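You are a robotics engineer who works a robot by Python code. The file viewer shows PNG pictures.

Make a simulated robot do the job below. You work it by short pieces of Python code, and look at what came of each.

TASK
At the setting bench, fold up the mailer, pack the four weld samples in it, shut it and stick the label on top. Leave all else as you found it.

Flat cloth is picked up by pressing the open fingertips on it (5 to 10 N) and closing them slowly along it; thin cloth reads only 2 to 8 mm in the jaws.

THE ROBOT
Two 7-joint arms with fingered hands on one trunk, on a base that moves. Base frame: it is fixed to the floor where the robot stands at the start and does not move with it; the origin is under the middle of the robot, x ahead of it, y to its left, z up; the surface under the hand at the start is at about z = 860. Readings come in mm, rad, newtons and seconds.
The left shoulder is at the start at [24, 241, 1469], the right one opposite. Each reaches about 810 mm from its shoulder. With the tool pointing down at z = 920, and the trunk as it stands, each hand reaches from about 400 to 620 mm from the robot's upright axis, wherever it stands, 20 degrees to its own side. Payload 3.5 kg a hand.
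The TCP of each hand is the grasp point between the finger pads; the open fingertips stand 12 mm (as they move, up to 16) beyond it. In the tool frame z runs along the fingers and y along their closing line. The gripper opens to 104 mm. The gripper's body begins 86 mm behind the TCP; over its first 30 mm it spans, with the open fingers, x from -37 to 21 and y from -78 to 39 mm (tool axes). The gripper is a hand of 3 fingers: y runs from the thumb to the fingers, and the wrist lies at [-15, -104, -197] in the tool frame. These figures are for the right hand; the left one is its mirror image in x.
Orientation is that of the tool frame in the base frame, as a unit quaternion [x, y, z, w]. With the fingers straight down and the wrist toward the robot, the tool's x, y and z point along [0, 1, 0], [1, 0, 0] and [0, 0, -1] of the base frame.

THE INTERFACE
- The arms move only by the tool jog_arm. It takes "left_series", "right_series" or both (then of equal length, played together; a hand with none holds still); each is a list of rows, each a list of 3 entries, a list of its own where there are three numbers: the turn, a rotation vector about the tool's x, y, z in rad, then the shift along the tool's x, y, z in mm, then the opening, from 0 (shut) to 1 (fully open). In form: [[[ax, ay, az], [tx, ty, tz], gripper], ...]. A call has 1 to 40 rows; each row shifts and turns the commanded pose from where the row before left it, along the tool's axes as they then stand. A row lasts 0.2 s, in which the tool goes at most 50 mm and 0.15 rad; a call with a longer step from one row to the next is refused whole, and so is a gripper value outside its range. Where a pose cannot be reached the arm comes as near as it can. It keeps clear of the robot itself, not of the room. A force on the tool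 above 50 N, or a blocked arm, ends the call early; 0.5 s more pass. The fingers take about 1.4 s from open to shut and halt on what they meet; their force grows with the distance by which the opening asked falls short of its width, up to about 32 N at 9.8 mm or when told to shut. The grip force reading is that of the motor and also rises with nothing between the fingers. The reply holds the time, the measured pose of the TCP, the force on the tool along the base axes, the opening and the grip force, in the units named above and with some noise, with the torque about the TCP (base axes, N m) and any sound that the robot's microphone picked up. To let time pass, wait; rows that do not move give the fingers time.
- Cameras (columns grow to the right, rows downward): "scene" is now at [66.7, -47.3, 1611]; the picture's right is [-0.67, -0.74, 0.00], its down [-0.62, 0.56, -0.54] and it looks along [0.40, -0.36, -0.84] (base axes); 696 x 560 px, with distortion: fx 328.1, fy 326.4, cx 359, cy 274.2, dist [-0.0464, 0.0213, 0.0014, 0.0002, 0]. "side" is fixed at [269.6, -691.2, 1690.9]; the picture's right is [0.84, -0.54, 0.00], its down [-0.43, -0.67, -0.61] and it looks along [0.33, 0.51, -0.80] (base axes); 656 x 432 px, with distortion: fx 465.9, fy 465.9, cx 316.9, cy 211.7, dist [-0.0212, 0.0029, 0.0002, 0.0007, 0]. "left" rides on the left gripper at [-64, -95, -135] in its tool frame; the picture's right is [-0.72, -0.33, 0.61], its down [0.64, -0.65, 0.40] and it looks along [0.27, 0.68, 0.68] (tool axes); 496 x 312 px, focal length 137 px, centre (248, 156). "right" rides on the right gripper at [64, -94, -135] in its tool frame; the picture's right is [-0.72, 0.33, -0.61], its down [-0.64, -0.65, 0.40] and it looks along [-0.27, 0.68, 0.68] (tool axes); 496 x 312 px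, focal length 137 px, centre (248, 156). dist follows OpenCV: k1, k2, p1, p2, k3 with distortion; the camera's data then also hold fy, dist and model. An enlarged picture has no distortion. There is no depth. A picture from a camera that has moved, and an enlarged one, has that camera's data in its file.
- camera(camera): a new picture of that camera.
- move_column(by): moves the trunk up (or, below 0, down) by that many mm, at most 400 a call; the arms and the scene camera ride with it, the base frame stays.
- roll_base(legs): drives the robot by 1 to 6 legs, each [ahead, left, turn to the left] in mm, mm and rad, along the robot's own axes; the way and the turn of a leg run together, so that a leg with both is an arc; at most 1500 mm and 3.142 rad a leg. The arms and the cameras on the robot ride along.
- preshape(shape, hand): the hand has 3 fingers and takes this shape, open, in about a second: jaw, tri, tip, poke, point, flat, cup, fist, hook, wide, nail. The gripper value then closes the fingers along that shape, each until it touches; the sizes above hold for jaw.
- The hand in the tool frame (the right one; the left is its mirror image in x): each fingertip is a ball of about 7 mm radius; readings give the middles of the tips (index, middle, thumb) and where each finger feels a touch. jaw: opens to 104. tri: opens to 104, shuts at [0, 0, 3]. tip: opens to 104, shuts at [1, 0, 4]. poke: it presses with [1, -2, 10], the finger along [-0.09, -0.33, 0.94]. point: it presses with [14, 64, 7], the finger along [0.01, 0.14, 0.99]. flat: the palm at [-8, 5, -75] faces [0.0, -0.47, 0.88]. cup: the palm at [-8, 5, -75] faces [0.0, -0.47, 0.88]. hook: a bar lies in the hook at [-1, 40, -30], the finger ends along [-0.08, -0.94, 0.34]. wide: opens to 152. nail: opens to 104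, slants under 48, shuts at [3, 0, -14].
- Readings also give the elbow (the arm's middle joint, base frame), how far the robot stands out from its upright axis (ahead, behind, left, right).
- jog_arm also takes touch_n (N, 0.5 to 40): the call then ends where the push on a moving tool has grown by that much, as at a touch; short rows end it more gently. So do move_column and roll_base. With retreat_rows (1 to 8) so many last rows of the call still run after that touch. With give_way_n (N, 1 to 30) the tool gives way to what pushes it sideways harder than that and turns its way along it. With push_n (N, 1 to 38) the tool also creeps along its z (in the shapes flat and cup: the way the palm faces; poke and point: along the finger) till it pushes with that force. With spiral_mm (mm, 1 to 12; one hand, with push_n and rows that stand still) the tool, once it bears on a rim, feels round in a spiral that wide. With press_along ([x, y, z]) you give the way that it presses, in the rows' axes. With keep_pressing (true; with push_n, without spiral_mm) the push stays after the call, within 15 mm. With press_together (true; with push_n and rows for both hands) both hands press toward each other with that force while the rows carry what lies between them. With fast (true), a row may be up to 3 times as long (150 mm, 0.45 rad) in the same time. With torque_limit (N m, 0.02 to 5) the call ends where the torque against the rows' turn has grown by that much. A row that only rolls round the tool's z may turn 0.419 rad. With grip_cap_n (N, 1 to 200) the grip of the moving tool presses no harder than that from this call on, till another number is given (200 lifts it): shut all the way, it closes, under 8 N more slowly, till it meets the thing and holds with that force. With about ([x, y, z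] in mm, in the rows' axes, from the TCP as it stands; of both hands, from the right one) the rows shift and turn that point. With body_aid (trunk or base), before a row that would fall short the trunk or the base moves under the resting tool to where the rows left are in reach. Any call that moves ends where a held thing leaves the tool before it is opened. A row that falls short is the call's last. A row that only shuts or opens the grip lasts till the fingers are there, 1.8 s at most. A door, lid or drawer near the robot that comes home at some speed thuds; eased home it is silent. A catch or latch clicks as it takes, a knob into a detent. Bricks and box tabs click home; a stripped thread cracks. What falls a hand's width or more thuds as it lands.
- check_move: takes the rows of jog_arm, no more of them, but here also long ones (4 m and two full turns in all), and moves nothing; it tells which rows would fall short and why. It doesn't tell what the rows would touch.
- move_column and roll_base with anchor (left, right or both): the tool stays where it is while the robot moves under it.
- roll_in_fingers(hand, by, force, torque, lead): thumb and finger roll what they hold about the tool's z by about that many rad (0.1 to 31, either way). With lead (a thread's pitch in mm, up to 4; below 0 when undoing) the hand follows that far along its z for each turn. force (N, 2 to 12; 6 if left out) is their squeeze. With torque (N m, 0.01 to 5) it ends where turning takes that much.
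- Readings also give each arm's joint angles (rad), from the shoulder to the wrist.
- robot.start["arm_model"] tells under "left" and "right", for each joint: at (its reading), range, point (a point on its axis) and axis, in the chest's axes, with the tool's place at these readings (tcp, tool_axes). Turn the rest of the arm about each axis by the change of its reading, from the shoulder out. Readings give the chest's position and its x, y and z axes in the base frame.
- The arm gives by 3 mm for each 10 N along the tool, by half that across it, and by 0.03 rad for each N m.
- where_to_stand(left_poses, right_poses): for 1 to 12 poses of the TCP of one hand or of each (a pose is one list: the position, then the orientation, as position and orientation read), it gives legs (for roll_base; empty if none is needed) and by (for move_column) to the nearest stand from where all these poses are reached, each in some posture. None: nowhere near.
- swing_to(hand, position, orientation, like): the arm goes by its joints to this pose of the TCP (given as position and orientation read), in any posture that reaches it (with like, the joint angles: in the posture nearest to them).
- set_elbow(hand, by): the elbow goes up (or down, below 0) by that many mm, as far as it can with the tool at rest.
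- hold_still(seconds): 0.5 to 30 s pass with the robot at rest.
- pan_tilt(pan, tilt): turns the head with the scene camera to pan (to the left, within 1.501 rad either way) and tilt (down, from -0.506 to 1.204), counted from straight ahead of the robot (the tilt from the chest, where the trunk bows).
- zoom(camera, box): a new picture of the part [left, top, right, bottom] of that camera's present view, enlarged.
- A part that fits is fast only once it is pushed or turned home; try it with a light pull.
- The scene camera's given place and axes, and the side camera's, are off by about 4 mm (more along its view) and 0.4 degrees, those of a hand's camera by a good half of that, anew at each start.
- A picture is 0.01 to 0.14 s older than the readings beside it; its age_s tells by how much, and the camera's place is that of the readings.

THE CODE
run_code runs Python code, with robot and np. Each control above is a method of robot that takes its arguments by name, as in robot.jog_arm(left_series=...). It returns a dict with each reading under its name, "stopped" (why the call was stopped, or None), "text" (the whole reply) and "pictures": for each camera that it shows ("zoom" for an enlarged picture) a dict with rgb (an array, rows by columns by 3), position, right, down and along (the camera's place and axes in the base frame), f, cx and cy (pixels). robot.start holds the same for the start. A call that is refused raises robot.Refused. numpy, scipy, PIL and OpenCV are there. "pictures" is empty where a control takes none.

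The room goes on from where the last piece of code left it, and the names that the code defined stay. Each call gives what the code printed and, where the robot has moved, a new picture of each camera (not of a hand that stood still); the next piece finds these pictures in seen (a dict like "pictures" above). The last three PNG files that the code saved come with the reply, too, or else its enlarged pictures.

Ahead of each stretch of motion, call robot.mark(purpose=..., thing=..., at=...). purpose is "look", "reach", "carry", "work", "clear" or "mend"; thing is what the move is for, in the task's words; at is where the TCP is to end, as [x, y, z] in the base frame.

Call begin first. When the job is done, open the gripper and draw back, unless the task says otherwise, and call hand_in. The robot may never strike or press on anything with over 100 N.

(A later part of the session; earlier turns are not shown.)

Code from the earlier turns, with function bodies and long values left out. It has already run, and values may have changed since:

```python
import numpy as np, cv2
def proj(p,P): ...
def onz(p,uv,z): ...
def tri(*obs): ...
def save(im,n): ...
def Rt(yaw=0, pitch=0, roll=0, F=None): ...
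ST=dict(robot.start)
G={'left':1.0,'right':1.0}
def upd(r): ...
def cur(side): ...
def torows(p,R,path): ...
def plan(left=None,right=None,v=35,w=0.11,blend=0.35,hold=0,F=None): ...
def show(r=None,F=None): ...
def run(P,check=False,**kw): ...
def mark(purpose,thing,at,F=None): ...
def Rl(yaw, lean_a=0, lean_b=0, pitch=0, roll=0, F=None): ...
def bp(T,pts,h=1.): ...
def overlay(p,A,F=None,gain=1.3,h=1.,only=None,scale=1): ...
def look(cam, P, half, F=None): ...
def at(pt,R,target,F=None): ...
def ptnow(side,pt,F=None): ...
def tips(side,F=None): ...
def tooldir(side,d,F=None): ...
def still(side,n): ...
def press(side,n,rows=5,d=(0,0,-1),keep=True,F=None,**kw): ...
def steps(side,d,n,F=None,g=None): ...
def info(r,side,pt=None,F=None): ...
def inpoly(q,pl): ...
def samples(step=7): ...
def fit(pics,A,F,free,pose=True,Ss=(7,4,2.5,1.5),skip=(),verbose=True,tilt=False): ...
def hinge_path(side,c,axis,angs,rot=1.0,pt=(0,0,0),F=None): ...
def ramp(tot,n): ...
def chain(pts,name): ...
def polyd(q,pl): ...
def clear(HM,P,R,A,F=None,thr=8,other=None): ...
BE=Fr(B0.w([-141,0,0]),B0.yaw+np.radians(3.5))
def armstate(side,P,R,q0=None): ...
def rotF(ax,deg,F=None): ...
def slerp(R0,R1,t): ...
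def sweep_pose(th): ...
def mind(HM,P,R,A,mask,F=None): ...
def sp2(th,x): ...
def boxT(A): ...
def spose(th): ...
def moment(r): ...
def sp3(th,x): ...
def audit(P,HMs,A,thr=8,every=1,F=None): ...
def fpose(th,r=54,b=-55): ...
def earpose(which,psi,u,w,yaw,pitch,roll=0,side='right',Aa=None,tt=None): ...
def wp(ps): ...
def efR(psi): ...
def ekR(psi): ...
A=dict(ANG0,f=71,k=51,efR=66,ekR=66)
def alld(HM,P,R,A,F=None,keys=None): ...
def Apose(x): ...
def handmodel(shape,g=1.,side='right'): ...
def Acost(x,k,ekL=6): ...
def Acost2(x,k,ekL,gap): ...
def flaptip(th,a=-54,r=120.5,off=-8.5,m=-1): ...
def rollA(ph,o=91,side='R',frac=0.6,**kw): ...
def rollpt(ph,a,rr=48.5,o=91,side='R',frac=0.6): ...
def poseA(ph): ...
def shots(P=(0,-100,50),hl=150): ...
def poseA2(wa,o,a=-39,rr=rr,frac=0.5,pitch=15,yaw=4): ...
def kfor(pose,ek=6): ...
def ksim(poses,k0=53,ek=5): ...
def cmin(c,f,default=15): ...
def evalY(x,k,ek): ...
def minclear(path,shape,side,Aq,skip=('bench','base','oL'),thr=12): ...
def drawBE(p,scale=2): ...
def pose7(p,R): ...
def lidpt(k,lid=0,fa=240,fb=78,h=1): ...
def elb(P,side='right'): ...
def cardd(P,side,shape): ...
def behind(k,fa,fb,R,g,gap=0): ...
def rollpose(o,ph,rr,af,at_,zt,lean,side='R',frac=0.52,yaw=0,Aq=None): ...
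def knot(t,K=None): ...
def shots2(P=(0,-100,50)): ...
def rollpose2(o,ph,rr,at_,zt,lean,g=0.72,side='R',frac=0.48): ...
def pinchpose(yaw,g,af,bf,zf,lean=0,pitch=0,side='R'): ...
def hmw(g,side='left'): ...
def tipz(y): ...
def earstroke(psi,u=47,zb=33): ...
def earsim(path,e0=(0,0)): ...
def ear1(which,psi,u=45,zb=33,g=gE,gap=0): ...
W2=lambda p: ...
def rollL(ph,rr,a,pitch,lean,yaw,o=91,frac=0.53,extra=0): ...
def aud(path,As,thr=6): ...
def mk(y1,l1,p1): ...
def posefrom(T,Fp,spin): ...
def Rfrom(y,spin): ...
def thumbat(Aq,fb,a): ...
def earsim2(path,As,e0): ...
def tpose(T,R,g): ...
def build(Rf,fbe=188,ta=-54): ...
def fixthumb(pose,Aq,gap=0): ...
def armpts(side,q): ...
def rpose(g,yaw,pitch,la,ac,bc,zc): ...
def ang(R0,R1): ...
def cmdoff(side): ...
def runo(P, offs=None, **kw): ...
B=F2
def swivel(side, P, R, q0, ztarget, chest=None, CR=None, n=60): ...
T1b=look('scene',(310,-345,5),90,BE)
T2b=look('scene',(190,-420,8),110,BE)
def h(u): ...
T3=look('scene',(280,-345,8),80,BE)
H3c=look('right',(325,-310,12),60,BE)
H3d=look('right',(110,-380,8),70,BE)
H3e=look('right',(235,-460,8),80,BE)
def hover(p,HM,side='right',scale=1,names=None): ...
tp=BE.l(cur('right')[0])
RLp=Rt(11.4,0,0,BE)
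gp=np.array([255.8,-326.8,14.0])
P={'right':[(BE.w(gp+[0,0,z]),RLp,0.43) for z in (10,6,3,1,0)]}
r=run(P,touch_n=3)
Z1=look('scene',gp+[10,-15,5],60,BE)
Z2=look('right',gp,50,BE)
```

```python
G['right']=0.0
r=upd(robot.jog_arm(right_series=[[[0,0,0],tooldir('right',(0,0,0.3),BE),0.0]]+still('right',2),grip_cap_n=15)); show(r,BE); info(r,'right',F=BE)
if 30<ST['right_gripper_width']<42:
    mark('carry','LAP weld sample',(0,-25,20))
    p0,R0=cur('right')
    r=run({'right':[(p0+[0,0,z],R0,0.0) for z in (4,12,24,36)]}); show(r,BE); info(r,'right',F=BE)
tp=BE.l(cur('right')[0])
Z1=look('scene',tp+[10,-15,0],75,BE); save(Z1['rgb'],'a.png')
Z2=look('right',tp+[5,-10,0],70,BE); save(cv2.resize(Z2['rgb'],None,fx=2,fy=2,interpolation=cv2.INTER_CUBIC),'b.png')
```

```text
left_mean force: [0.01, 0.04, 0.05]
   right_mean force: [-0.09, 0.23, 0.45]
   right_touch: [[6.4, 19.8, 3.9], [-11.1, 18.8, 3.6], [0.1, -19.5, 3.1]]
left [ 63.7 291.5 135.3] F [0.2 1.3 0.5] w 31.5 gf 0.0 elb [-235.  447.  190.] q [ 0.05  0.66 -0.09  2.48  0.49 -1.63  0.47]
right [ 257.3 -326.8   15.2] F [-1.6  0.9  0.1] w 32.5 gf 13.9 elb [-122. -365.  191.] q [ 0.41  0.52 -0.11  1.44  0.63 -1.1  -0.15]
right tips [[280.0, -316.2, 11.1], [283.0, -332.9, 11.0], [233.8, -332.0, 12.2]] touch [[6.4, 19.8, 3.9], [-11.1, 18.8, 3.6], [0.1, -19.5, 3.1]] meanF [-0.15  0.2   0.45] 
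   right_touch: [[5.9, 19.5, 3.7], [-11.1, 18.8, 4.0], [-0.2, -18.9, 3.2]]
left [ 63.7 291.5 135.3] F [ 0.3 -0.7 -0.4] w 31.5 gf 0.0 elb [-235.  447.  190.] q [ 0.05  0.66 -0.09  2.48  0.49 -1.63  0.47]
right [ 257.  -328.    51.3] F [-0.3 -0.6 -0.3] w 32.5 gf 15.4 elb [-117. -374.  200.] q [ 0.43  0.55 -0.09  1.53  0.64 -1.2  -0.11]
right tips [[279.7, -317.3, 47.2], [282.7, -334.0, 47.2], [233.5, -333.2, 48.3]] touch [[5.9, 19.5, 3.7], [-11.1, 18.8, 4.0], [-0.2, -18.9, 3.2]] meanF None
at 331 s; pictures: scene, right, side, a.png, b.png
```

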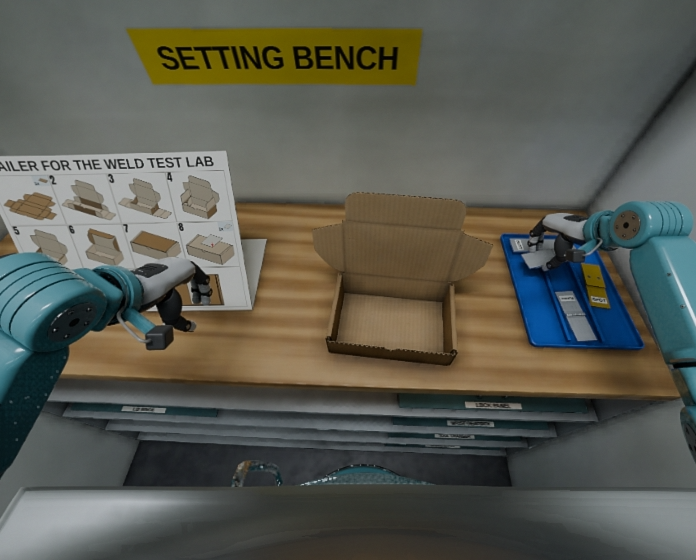

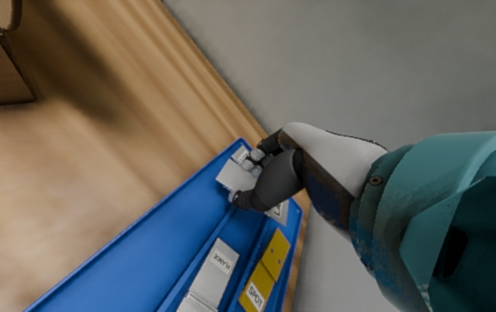

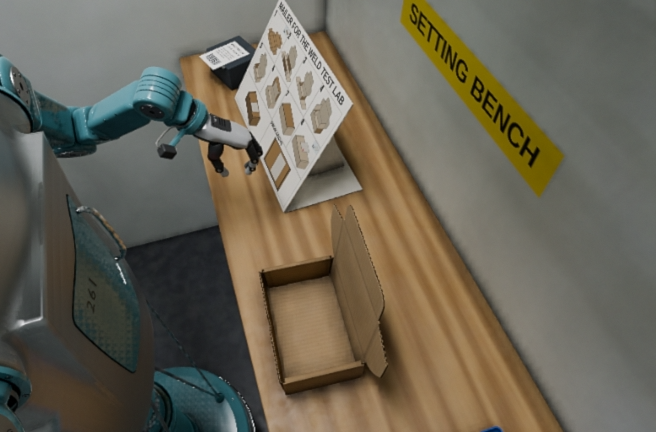

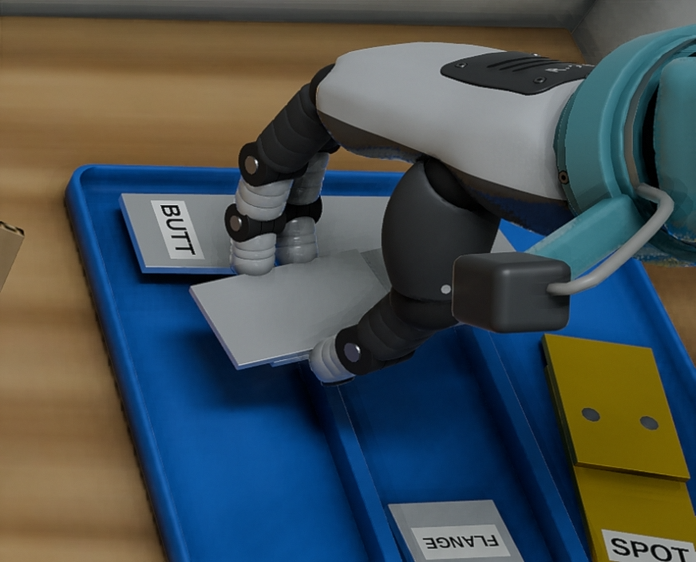

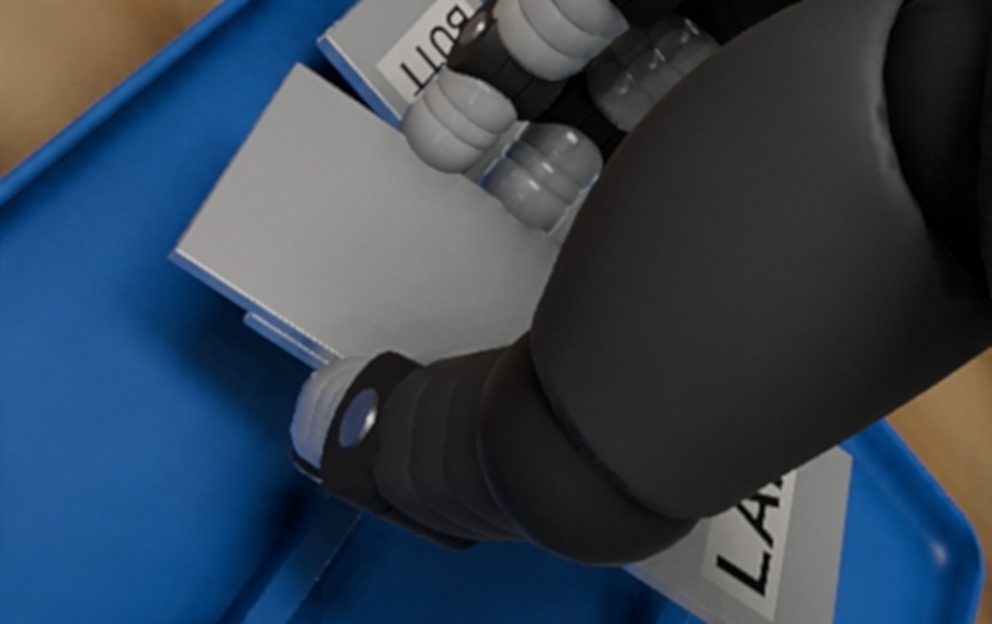

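```python
pa=look('scene',(10,0,60),210,B); pb=look('side',(10,0,60),200,B)
A2,F2=fit([pa,pb],A,B,['k'],True,(5,3,2)); print(B.l(F2.o),np.degrees(F2.yaw-B.yaw)); save(overlay(pa,A2,F2),'a.png')
def withplate(HM,pts):
    pts=np.array(pts,float); return (np.r_[HM[0],pts],np.r_[HM[1],np.full(len(pts),1.5)],np.r_[HM[2],['PLATE']*len(pts)])
def plate(x0,z0,x1,z1): return [(x,y,z) for x,z in zip(np.linspace(x0,x1,8),np.linspace(z0,z1,8)) for y in(-19,0,19)]
def aud2(P,HM,thr=12,side='right',A_=None):
    q=ST[side+'_joint angles']
    for p,R,g_ in P[side]:
        q,e,el=armstate(side,p,R,q)
        print(B.l(p).round(0),round(e),q.round(2),BE.l(B.w(el)).round(0),clear(HM(g_) if callable(HM) else HM,p,R,A_ or A,thr=thr))
HMp=withplate(handmodel('jaw',.33),plate(29,10,-82,-8))
Rp=Rl(90,-8,0,0); pp=np.array([-24,-30,14.5]); p0,R0=cur('right')
P=plan(right=[(B.l(BE.w((200,-315,100))),slerp(R0,Rp,.12),0),((-30,-190,118),slerp(R0,Rp,.55),0),((-32,-40,112),Rp,0),(pp+[-2,0,45],Rp,0),(pp+[0,0,8],Rp,0)],v=38,w=0.13)
aud2(P,HMp)
```

```text
fit n 195 med 0.48 pose in B0 [-23.  -10.7] yaw -1.44 {'k': 84.8}
[3.9435 1.4072 0.    ] -1.8353778421565805
[ 148. -299.   62.] 0 [ 0.4   0.58 -0.08  1.59  0.68 -1.24 -0.12] [-126. -379.  198.] {}
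[ 124. -294.   82.] 0 [ 0.35  0.63 -0.04  1.71  0.75 -1.31 -0.13] [-140. -391.  201.] {}
[  95. -284.  100.] 0 [ 0.29  0.67 -0.01  1.84  0.85 -1.37 -0.15] [-155. -403.  204.] {}
[  65. -262.  105.] 0 [ 0.23  0.69  0.    1.94  0.92 -1.4  -0.19] [-168. -408.  204.] {}
[  36. -240.  109.] 0 [ 0.19  0.7  -0.    2.03  0.99 -1.43 -0.23] [-179. -412.  203.] {}
[   7. -218.  113.] 0 [ 0.15  0.71 -0.01  2.11  1.06 -1.46 -0.27] [-187. -414.  203.] {}
[ -15. -194.  116.] 0 [ 0.15  0.71 -0.06  2.17  1.1  -1.49 -0.3 ] [-186. -412.  201.] {}
[ -27. -166.  116.] 0 [ 0.21  0.68 -0.14  2.17  1.13 -1.52 -0.34] [-174. -404.  198.] {}
[ -31. -136.  116.] 0 [ 0.3   0.63 -0.24  2.14  1.15 -1.56 -0.39] [-153. -389.  194.] {}
[ -31. -104.  115.] 0 [ 0.39  0.57 -0.35  2.08  1.16 -1.59 -0.44] [-129. -370.  191.] {}
[-32. -72. 113.] 0 [ 0.47  0.5  -0.44  2.01  1.18 -1.62 -0.5 ] [-106. -348.  190.] {}
[-31. -41. 105.] 0 [ 0.54  0.42 -0.53  1.91  1.18 -1.63 -0.58] [ -88. -323.  189.] {}
[-27. -32.  70.] 0 [ 0.51  0.39 -0.56  1.82  1.14 -1.56 -0.67] [ -94. -315.  181.] {'PLATE/f': 11.1}
[-25. -30.  39.] 0 [ 0.48  0.38 -0.58  1.74  1.11 -1.5  -0.74] [-101. -311.  176.] {'PLATE/f': 11.2, 'PLATE/k': 10.1}
[-24. -30.  22.] 0 [ 0.47  0.37 -0.59  1.69  1.1  -1.46 -0.78] [-105. -309.  173.] {'PLATE/f': 11.0, 'PLATE/k': 7.5, 'indextip/base': 10.4, 'middle/base': 11.0, 'middletip/base': 7.5, 'middletip/bench': 9.5, 'thumbtip/base': 10.5}
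at 331 s; pictures: a.png
```

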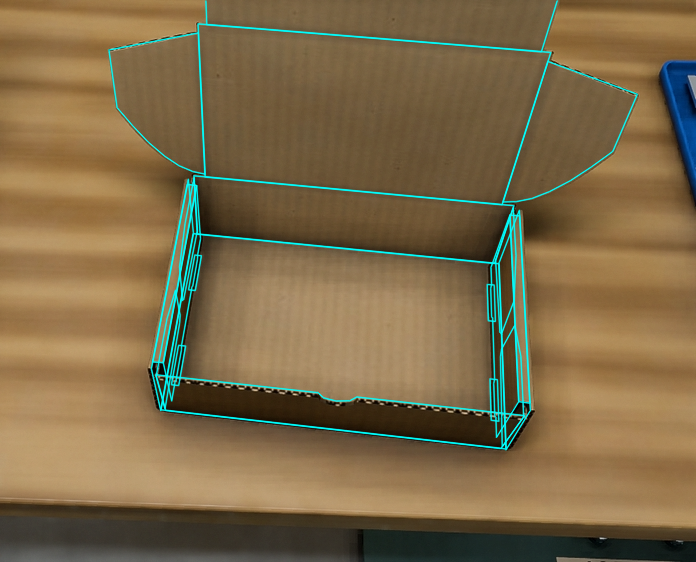

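```python
B=F2; A.update(k=84.5,f=84)
Rp=Rl(90,-8,0,0); pp=np.array([-25,-30,14.5]); p0,R0=cur('right')
P=plan(right=[(B.l(BE.w((205,-310,100))),slerp(R0,Rp,.12),0),((-25,-185,118),slerp(R0,Rp,.55),0),((-30,-40,112),Rp,0),(pp+[-1,0,45],Rp,0),(pp+[0,0,14],Rp,0)],v=38,w=0.13)
print(elb(P)[:,1].min())
mark('carry','LAP weld sample',pp)
r=run(P); show(r); info(r,'right')
Z1=look('scene',(0,-20,20),120,B); save(Z1['rgb'],'a.png')
Z2=look('right',(0,-30,15),100,B); save(cv2.resize(Z2['rgb'],None,fx=2,fy=2,interpolation=cv2.INTER_CUBIC),'b.png')
T4=look('scene',(250,-385,8),150,BE); save(T4['rgb'],'c.png')
```

```text
-408.99871117192157
   right_touch: [[6.1, 19.2, 4.0], [-11.1, 18.4, 4.2], [-0.4, -19.1, 3.4]]
left [-79.8 303.5 135.4] F [ 0.2 -0.2 -0.7] w 31.5 gf 0.1 elb [-391.  433.  190.] q [ 0.05  0.66 -0.1   2.48  0.49 -1.63  0.47]
right [-25.4 -30.5  29. ] F [-0.1  1.5 -0.9] w 32.5 gf 15.1 elb [-194. -308.  176.] q [ 0.47  0.37 -0.59  1.72  1.09 -1.46 -0.74]
right tips [[-32.1, -7.4, 25.5], [-15.2, -6.5, 23.4], [-25.2, -54.5, 26.0]] touch [[6.1, 19.2, 4.0], [-11.1, 18.4, 4.2], [-0.4, -19.1, 3.4]] meanF None
at 335 s; pictures: scene, right, side, a.png, b.png, c.png
```

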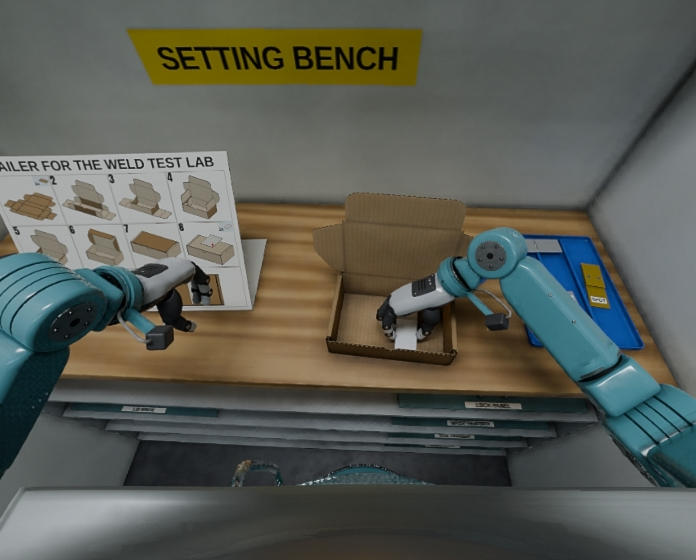

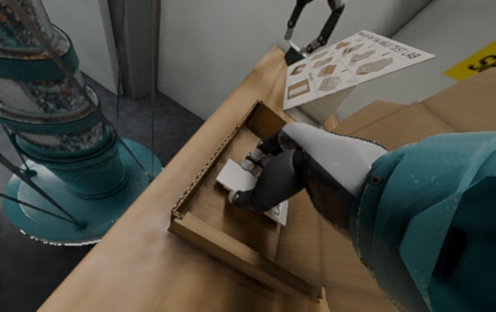

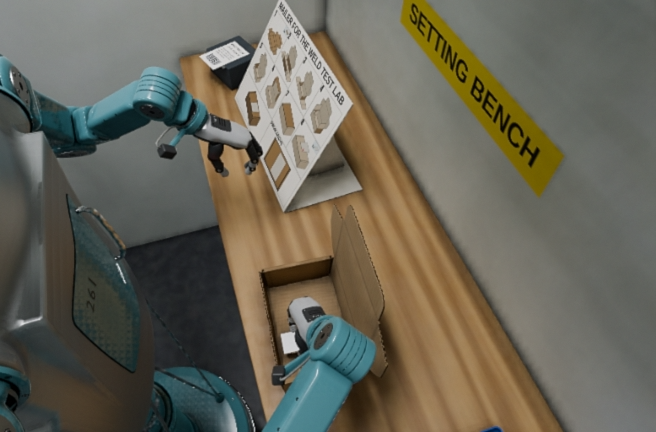

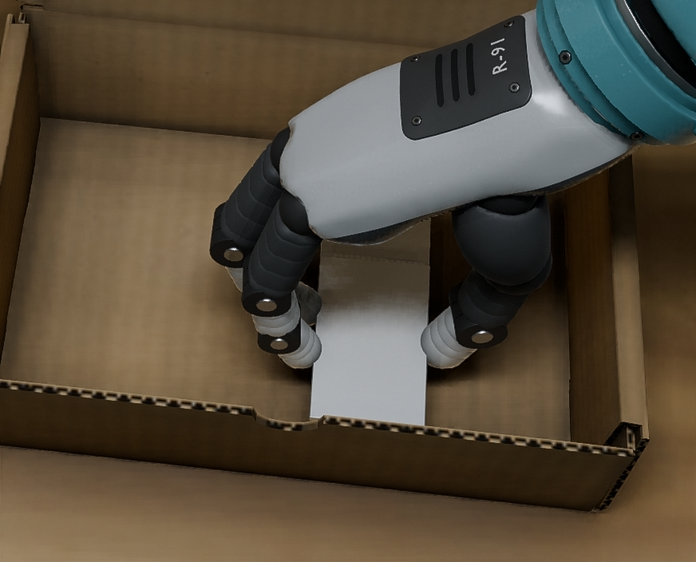

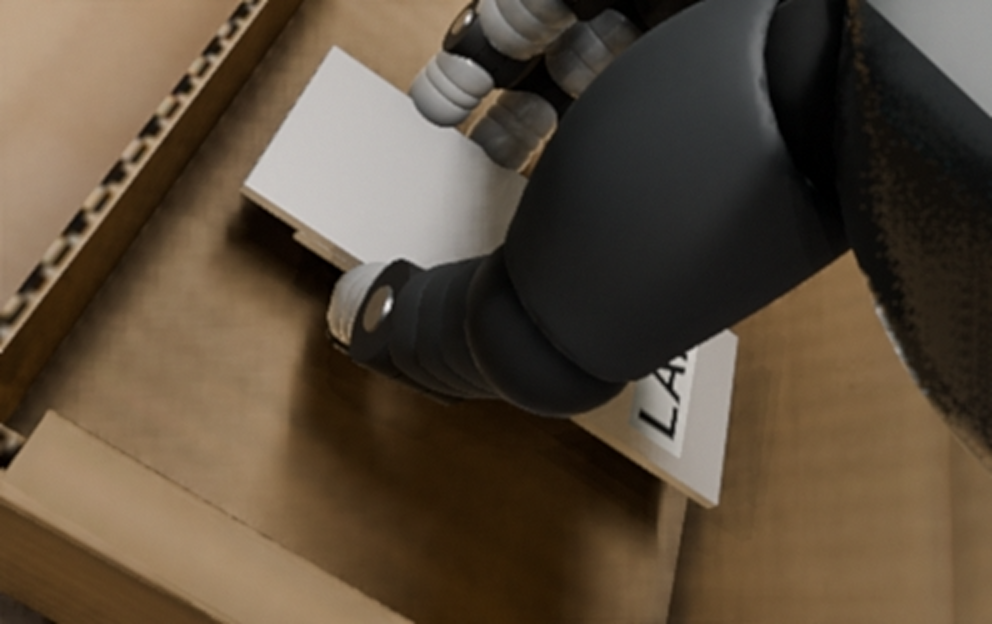

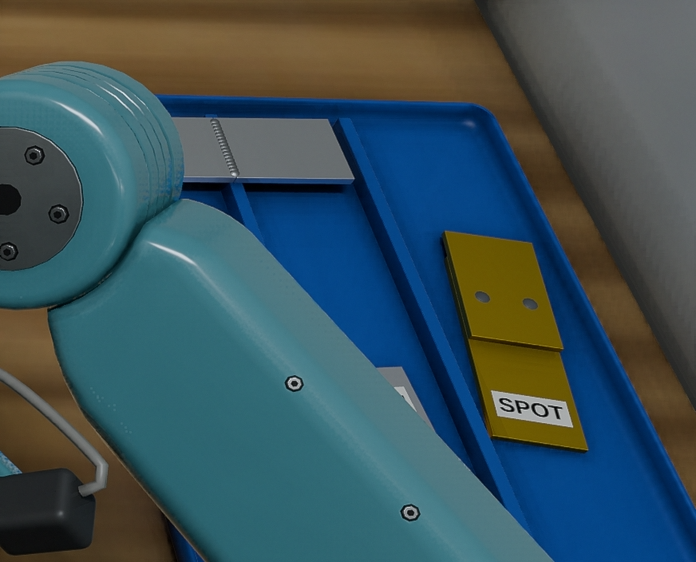

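```python
p0,R0=cur('right')
P={'right':[(B.w((-25.5,-30.5,z)),R0,0.0) for z in (23,18.5,16,14.5,13.5)]}
r=run(P,touch_n=2.5); show(r)
mark('clear','LAP weld sample',(-25,-30,100))
G['right']=0.46
r=upd(robot.jog_arm(right_series=still('right',1))); show(r)
for u in [(260,100),(400,103),(260,96),(400,99)]: print('back rim',BE.l(onz(T4,u,876)).round(1))
for n,u,z in [('B br',(329,119),14.5),('B fr',(354,177),14.5),('B weld back',(212,118),17.3),('B weld front',(237,177),17.3),('rib2 end',(345,120),13.5)]: print(n,BE.l(onz(T4,u,860+z)).round(1))
save(look('scene',(335,-380,12),50,BE)['rgb'],'a.png')
```

```text
STOPPED: stopped in row 5 (right hand): the force on the tool changed by as much as was asked; the commanded pose now lies on the row's line, as far along as the tool got
   right_touch: [[5.5, 18.1, 3.8], [-10.9, 18.4, 4.2], [-0.9, -19.9, 3.4]]
left [-80.  303.6 135.3] F [ 0.4 -0.3  0.1] w 31.5 gf 0.0 elb [-391.  433.  190.] q [ 0.05  0.66 -0.1   2.48  0.49 -1.63  0.47]
right [-25.6 -30.4  15.9] F [0.7 0.2 1.4] w 31.8 gf 14.8 elb [-199. -312.  169.] q [ 0.45  0.37 -0.6   1.69  1.08 -1.43 -0.77]
   left_mean force: [-0.01, 0.22, 0.02]
   right_mean force: [-0.33, -0.34, 0.98]
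   right_touch: [-, [-15.5, 33.6, 11.2], -]
left [-79.9 303.5 135.4] F [-1.  -0.7 -1.2] w 31.5 gf 0.1 elb [-391.  433.  190.] q [ 0.05  0.66 -0.1   2.48  0.49 -1.63  0.47]
right [-25.9 -29.4  16.6] F [-0.5 -1.7  3.6] w 48.6 gf 0.0 elb [-201. -308.  170.] q [ 0.45  0.37 -0.6   1.69  1.08 -1.43 -0.77]
back rim [ 353.2 -374.5   16. ]
back rim [ 353.  -441.4   16. ]
back rim [ 355.9 -375.3   16. ]
back rim [ 355.7 -442.3   16. ]
B br [ 343.  -405.    14.5]
B fr [ 306.5 -404.9   14.5]
B weld back [ 339.5 -347.1   17.3]
B weld front [ 302.6 -348.5   17.3]
rib2 end [ 343.5 -413.3   13.5]
at 338 s; pictures: scene, right, side, a.png
```

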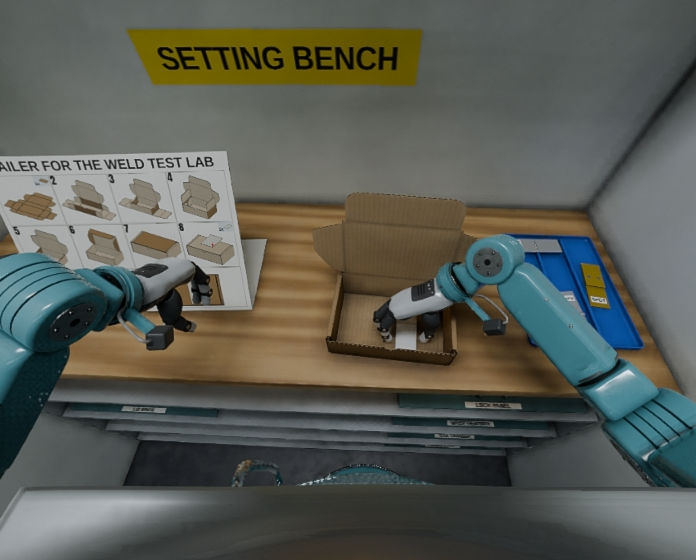

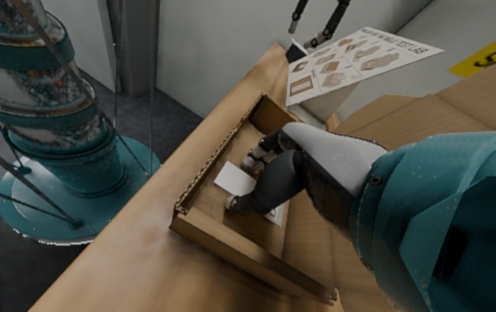

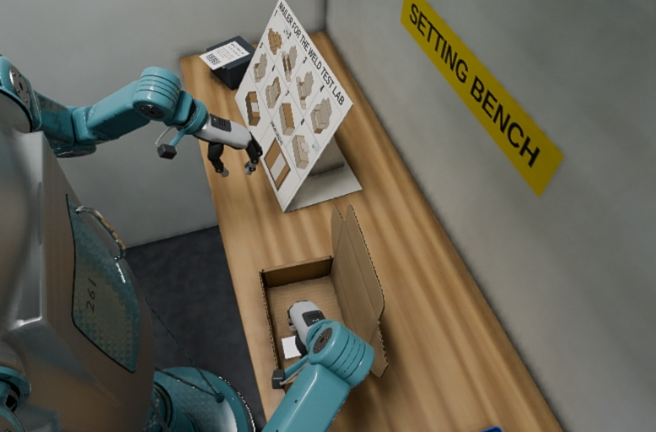

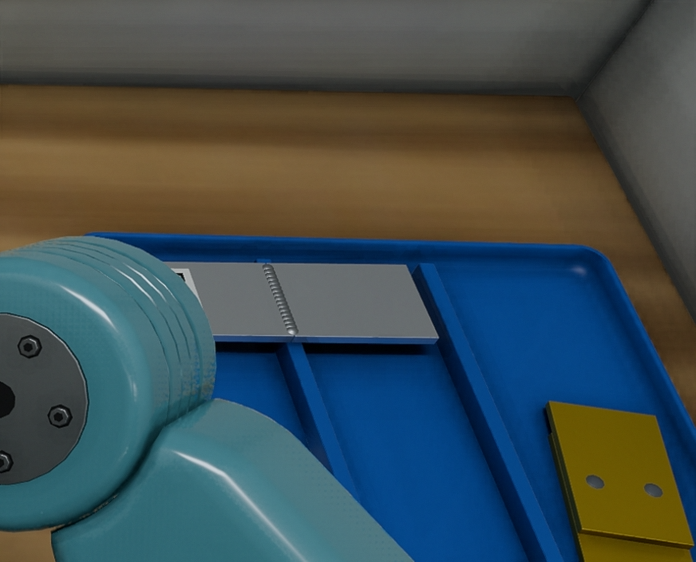

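```python
p0,R0=cur('right'); b0=B.l(p0)
Rb_=Rt(0.5,-4,0,BE); g=0.5
def bpos(a,z,b=-349.3): return at((-2.5,7.5+52*g,3.8),Rb_,(a,b,z),BE)
pre=bpos(347.5,36); print(pre)
P=plan(right=[(b0+[0,0,30],R0,0.46),((-28,-45,108),R0,0.48),((-20,-190,112),slerp(R0,Rb_,.5),.5),(B.l(BE.w((225,-320,95))),slerp(R0,Rb_,.92),.5),(B.l(BE.w(pre+[-4,0,22])),Rb_,g),(B.l(BE.w(pre)),Rb_,g)],v=42,w=0.14)
aud2(P,lambda g_:handmodel('jaw',g_),thr=15)
print(robot.check_move(right_series=torows(p0,R0,P['right']))['text'])
```

```text
[ 314.3261 -347.0894   42.1276]
[-26. -29.  35.] 0 [ 0.47  0.38 -0.59  1.74  1.09 -1.47 -0.73] [-104. -311.  175.] {}
[-27. -35.  70.] 0 [ 0.5   0.4  -0.56  1.82  1.12 -1.54 -0.65] [ -96. -318.  182.] {}
[-27. -53. 105.] 0 [ 0.52  0.45 -0.5   1.93  1.17 -1.6  -0.55] [ -93. -332.  190.] {}
[-26. -81. 109.] 0 [ 0.45  0.52 -0.43  2.01  1.14 -1.58 -0.45] [-112. -353.  190.] {}
[ -25. -108.  110.] 0 [ 0.38  0.58 -0.36  2.08  1.11 -1.55 -0.37] [-132. -372.  192.] {}
[ -23. -135.  110.] 0 [ 0.3   0.64 -0.28  2.14  1.07 -1.52 -0.28] [-152. -389.  195.] {}
[ -19. -162.  111.] 0 [ 0.22  0.68 -0.2   2.18  1.04 -1.5  -0.2 ] [-170. -402.  199.] {}
[  -8. -187.  110.] 0 [ 0.18  0.71 -0.13  2.19  0.99 -1.47 -0.13] [-181. -410.  202.] {}
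[  14. -212.  108.] 0 [ 0.17  0.71 -0.09  2.14  0.94 -1.46 -0.07] [-182. -412.  204.] {}
[  47. -234.  105.] 0 [ 0.23  0.7  -0.08  2.04  0.87 -1.45 -0.02] [-169. -409.  204.] {}
[  81. -257.  101.] 0 [ 0.3   0.68 -0.09  1.93  0.79 -1.43  0.03] [-154. -403.  206.] {}
[ 115. -279.   97.] 0 [ 0.37  0.65 -0.11  1.8   0.7  -1.41  0.08] [-135. -396.  208.] {}
[ 152. -295.   88.] 0 [ 0.48  0.61 -0.14  1.63  0.63 -1.37  0.09] [-111. -386.  212.] {}
[ 190. -305.   75.] 0 [ 0.59  0.56 -0.18  1.42  0.58 -1.29  0.06] [ -82. -371.  221.] {}
[ 221. -311.   60.] 0 [ 0.7   0.52 -0.21  1.21  0.54 -1.2   0.02] [ -58. -356.  231.] {}
[ 225. -311.   42.] 0 [ 0.7   0.5  -0.22  1.14  0.53 -1.14  0.  ] [ -55. -351.  229.] {}
every row is in reach
right fingertips at the last pose, as now bent (base frame): [[588.0, -760.0, 894.0], [587.0, -778.0, 894.0], [526.0, -751.0, 900.0]]
at 338 s; pictures: scene, side
```

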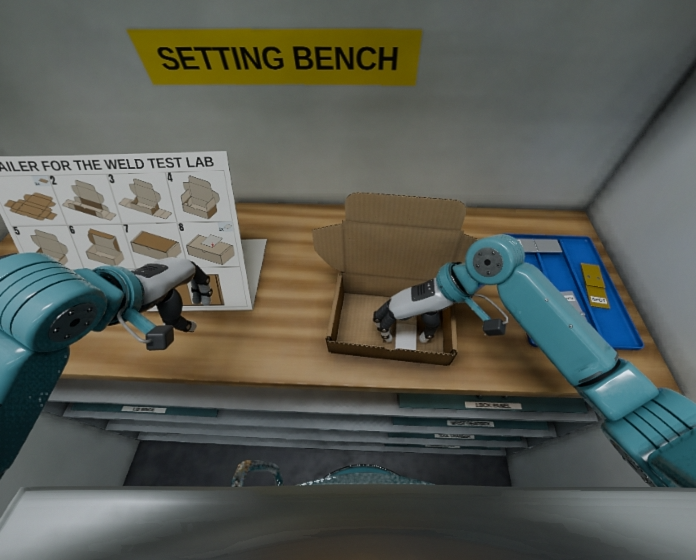

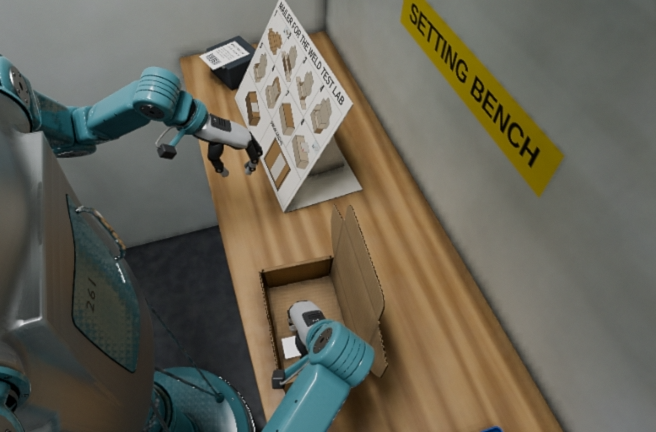

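```python
mark('reach','BUTT weld sample',pre,BE)
r=runo(P,{'right':np.array([0,0,-1.5])}); show(r,BE); print(tips('right',BE))
Z1=look('scene',(330,-345,20),60,BE); save(Z1['rgb'],'a.png')
Z2=look('right',(335,-335,20),55,BE); save(cv2.resize(Z2['rgb'],None,fx=2,fy=2,interpolation=cv2.INTER_CUBIC),'b.png')
Z3=look('scene',(0,0,10),130,B); save(Z3['rgb'],'c.png')
```

```text
left [ 63.7 291.4 135.4] F [-0.2  0.7  0.8] w 31.5 gf 0.1 elb [-235.  447.  190.] q [ 0.05  0.66 -0.1   2.48  0.49 -1.63  0.47]
right [ 313.3 -349.4   41.4] F [ 0.   0.2 -0.6] w 50.6 gf 0.0 elb [ -54. -354.  229.] q [ 0.7   0.5  -0.22  1.14  0.54 -1.14  0.  ]
[[ 346.7 -342.6   34.5]
 [ 346.2 -360.3   35.2]
 [ 278.8 -349.2   40.6]]
at 341 s; pictures: scene, right, side, a.png, b.png, c.png
```

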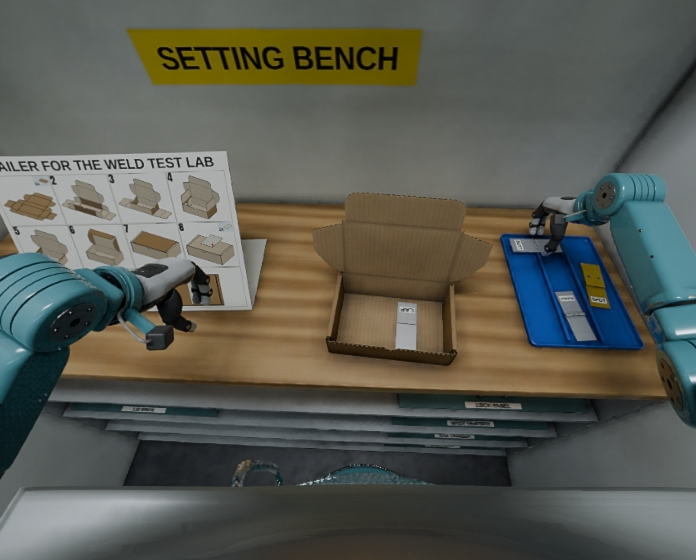

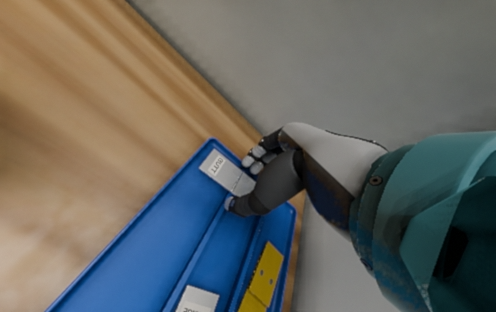

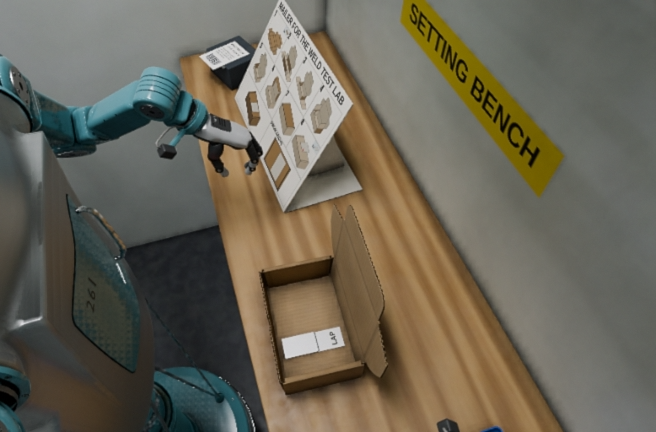

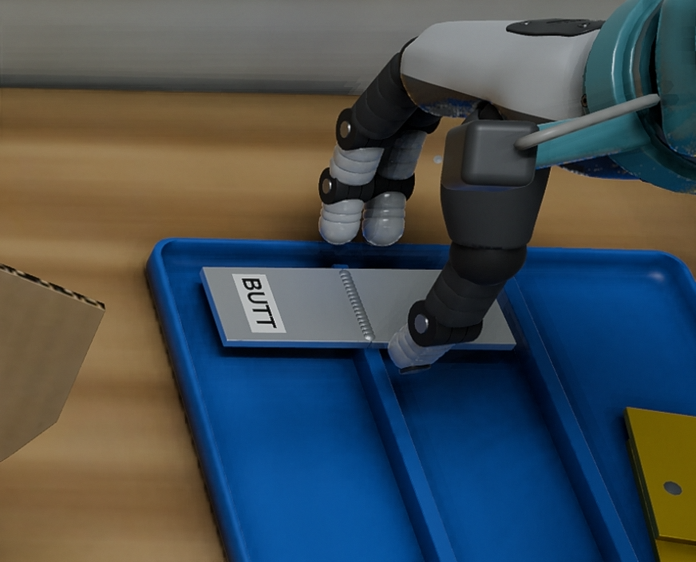

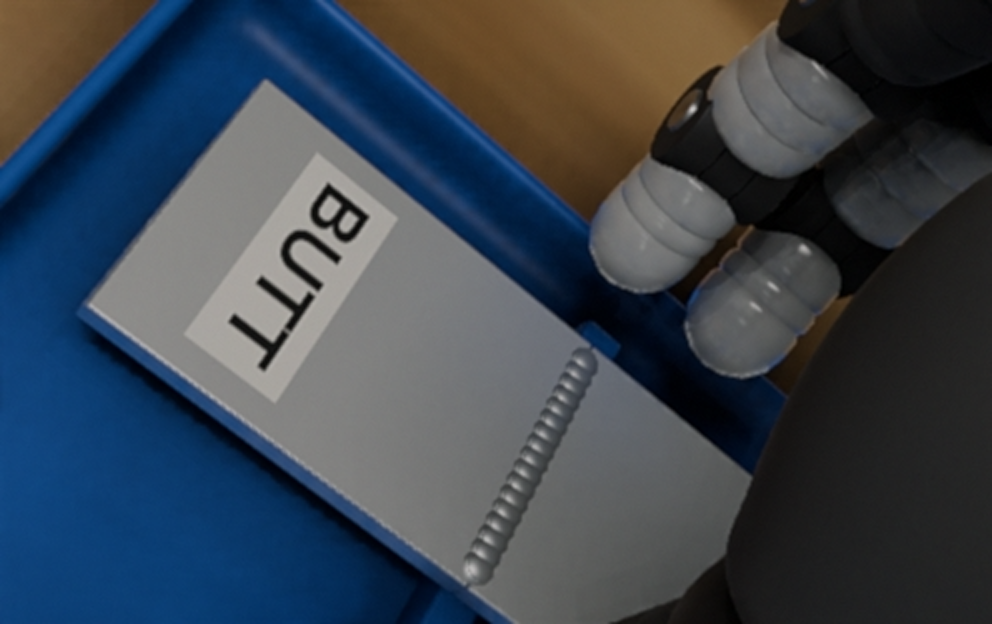

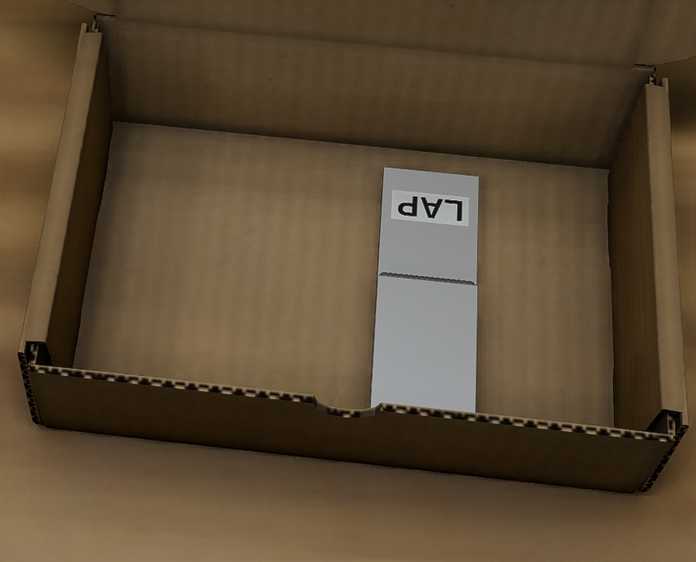

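```python
for n,obs in [('B bl',[(Z2,h((267,79))),(Z1,(202,267)),(H3c,h((501,169)))]),('B fl',[(Z2,h((88,301))),(Z1,(228,341)),(H3c,h((371,293)))]),('weld back',[(Z2,h((593,347))),(Z1,(342,268))]),('weld front',[(Z2,h((470,586))),(Z1,(370,343)),(H3c,h((616,568)))]),('rib end l',[(Z2,h((590,320))),(Z1,(333,264))]),('rib end r',[(Z2,h((621,346))),(Z1,(347,264))]),
  ('index ball',[(Z2,h((641,243))),(Z1,(338,225))]),('middle ball',[(Z2,h((739,326))),(Z1,(383,226))])]:
    X,res=tri(*obs); print(n,BE.l(X).round(1),res)
for z in (14,16,18): print(z,[BE.l(onz(Z2,h(u),860+z)).round(1)[:2].tolist() for u in [(340,5),(570,203)]],[BE.l(onz(Z1,u,860+z)).round(1)[:2].tolist() for u in [(200,238),(300,241)]])
```

```text
B bl [ 342.6 -294.6   14.8] [0.6 0.7 0.7]
B fl [ 304.2 -294.9   15.3] [0.7 0.9 0.9]
weld back [ 347.3 -352.8    9.6] [0.2 0.2]
weld front [ 306.7 -351.2   12.6] [1.  0.7 0.9]
rib end l [ 352.3 -351.8    6.6] [0.1 0.1]
rib end r [ 353.3 -358.1    5.5] [0.1 0.1]
index ball [ 351.6 -344.4   29.1] [0.4 0.4]
middle ball [ 353.2 -363.1   27.4] [0.5 0.5]
14 [[360.0, -296.5], [360.2, -338.0]] [[358.1, -297.7], [357.5, -337.1]]
16 [[358.4, -296.4], [358.6, -337.4]] [[356.2, -296.5], [355.6, -335.8]]
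18 [[356.9, -296.2], [357.0, -336.8]] [[354.3, -295.4], [353.7, -334.5]]
at 341 s; pictures: none, as the robot has not moved
```

```python
mark('work','BUTT weld sample',bpos(332,20,-350.3),BE)
P={'right':[(BE.w(bpos(a,z,-350.3)),Rb_,0.5) for a,z in ((348,28),(348,23),(346.5,20.5),(343,19.8),(339,19.8),(335,19.8),(332,19.8))]}
r=run(P,touch_n=5); show(r,BE); info(r,'right',F=BE)
Z1=look('scene',(320,-345,15),60,BE); save(Z1['rgb'],'a.png')
Z2=look('right',(315,-330,15),60,BE); save(cv2.resize(Z2['rgb'],None,fx=2,fy=2,interpolation=cv2.INTER_CUBIC),'b.png')
```

```text
left [ 63.6 291.3 135.3] F [-0.9  0.6  0. ] w 31.5 gf 0.0 elb [-235.  447.  190.] q [ 0.05  0.66 -0.1   2.48  0.49 -1.63  0.47]
right [ 298.8 -345.6   27.2] F [ 0.1  0.  -0.1] w 51.5 gf 0.0 elb [ -70. -354.  220.] q [ 0.63  0.51 -0.22  1.2   0.54 -1.12  0.02]
right tips [[332.2, -338.6, 20.2], [331.9, -356.4, 22.1], [264.4, -345.6, 26.4]] touch None meanF None
at 343 s; pictures: scene, right, side, a.png, b.png
```

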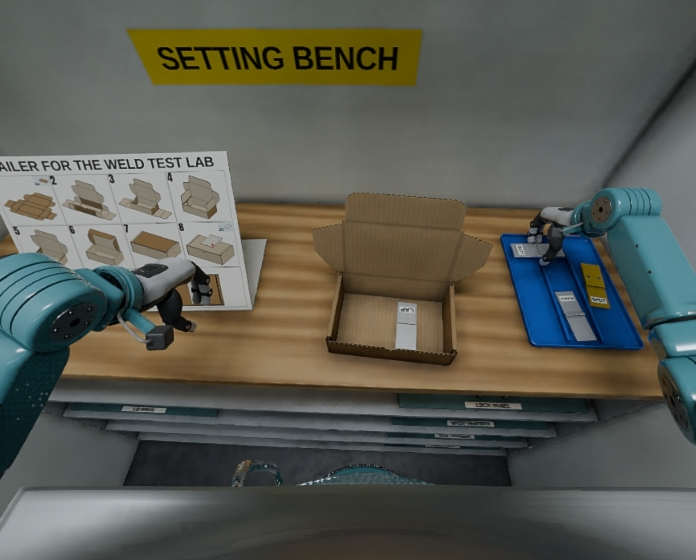

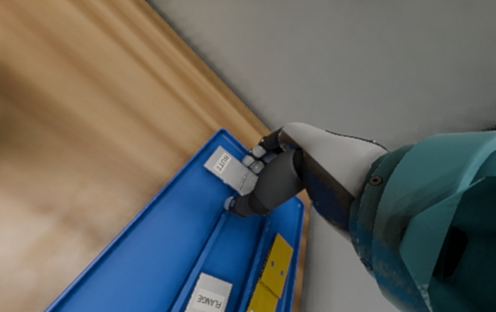

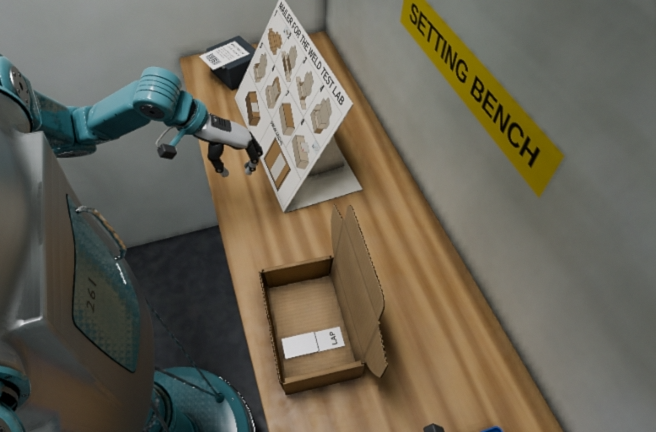

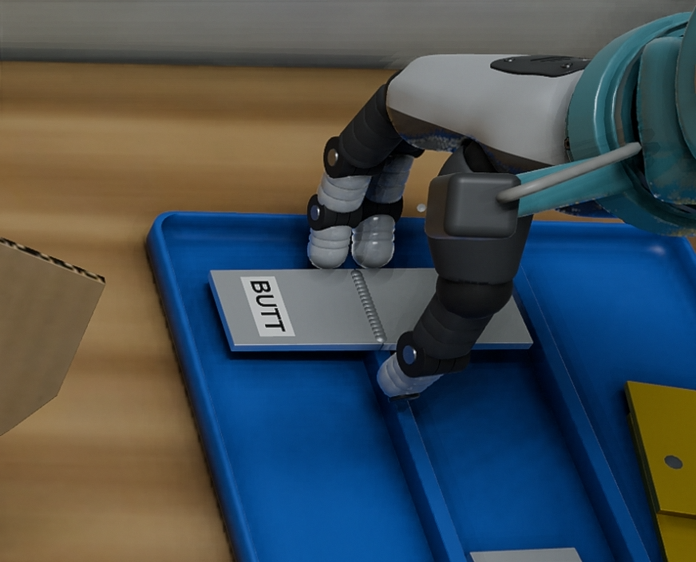

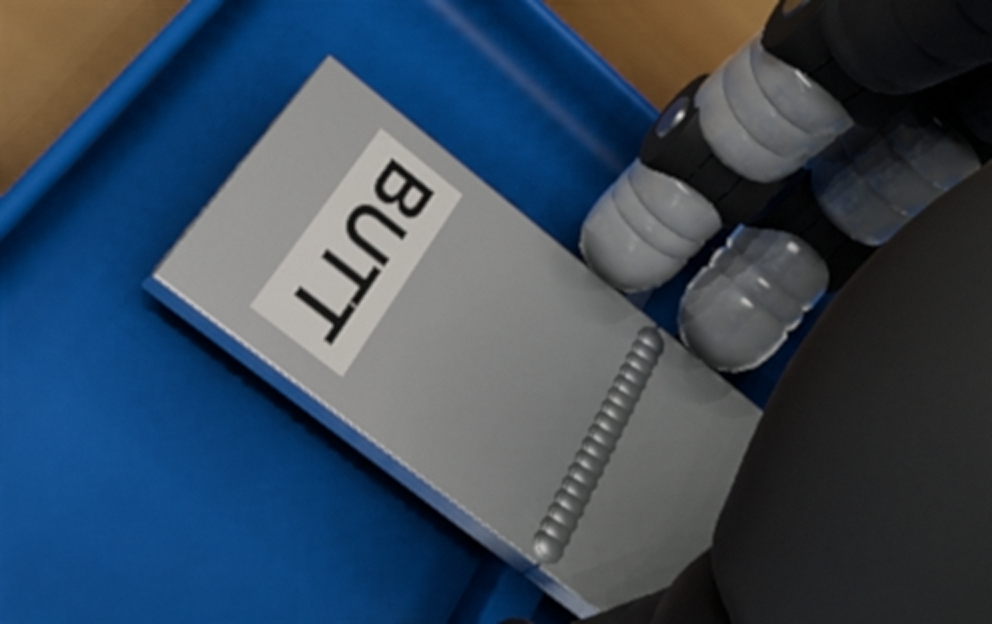

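```python
for n,u,z in [('bl',(209,270),15.3),('fl',(234,346),15.3),('fr',(532,342),14.5)]: print(n,BE.l(onz(Z1,u,860+z)).round(1))
Rq=Rt(1.5,0,0,BE); gp=np.array([306.8,-326,17.2]); p0,R0=cur('right'); b0=BE.l(p0)
path=[(b0+[3.5,2,1.5],slerp(R0,Rq,.2),0.5),((304,-334,27),slerp(R0,Rq,.5),0.49),((306,-326.5,24),slerp(R0,Rq,.85),0.47),(gp+[0,0,2],Rq,0.45),(gp,Rq,0.45)]
for p,R,g_ in path:
    T_=np.array([[6,7.5+52*g_,3.8],[-11,7.5+52*g_,3.5],[0,-7.5-52*g_,2.5]])@(BE.R.T@R).T+p; print(T_.round(1).tolist())
mark('reach','BUTT weld sample',gp,BE)
r=run({'right':[(BE.w(p),R,g_) for p,R,g_ in path]},touch_n=4); show(r,BE); info(r,'right',F=BE)
Z1=look('scene',(310,-345,15),60,BE); save(Z1['rgb'],'a.png')
Z2=look('right',(305,-325,15),60,BE); save(cv2.resize(Z2['rgb'],None,fx=2,fy=2,interpolation=cv2.INTER_CUBIC),'b.png')
```

```text
bl [ 325.6 -293.1   15.3]
fl [ 287.5 -293.5   15.3]
fr [ 293.2 -406.7   14.5]
[[335.4, -337.1, 23.0], [335.7, -354.1, 23.4], [268.7, -344.1, 28.1]]
[[336.7, -327.4, 22.0], [337.0, -344.4, 22.4], [271.0, -334.6, 25.6]]
[[337.7, -319.7, 19.9], [338.2, -336.7, 20.2], [274.0, -327.3, 21.8]]
[[337.5, -319.2, 15.4], [338.0, -336.2, 15.7], [275.9, -326.8, 16.7]]
[[337.5, -319.2, 13.4], [338.0, -336.2, 13.7], [275.9, -326.8, 14.7]]
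left [ 63.7 291.5 135.3] F [-0.3  0.   0.5] w 31.5 gf 0.1 elb [-235.  447.  190.] q [ 0.05  0.66 -0.1   2.48  0.49 -1.63  0.47]
right [ 308.4 -326.5   16.8] F [-0.5  0.2  1.3] w 46.7 gf 0.1 elb [ -74. -346.  208.] q [ 0.6   0.48 -0.22  1.21  0.5  -1.03  0.03]
right tips [[338.3, -319.6, 11.7], [338.9, -336.9, 12.7], [276.3, -327.6, 13.8]] touch None meanF None
at 345 s; pictures: scene, right, side, a.png, b.png
```

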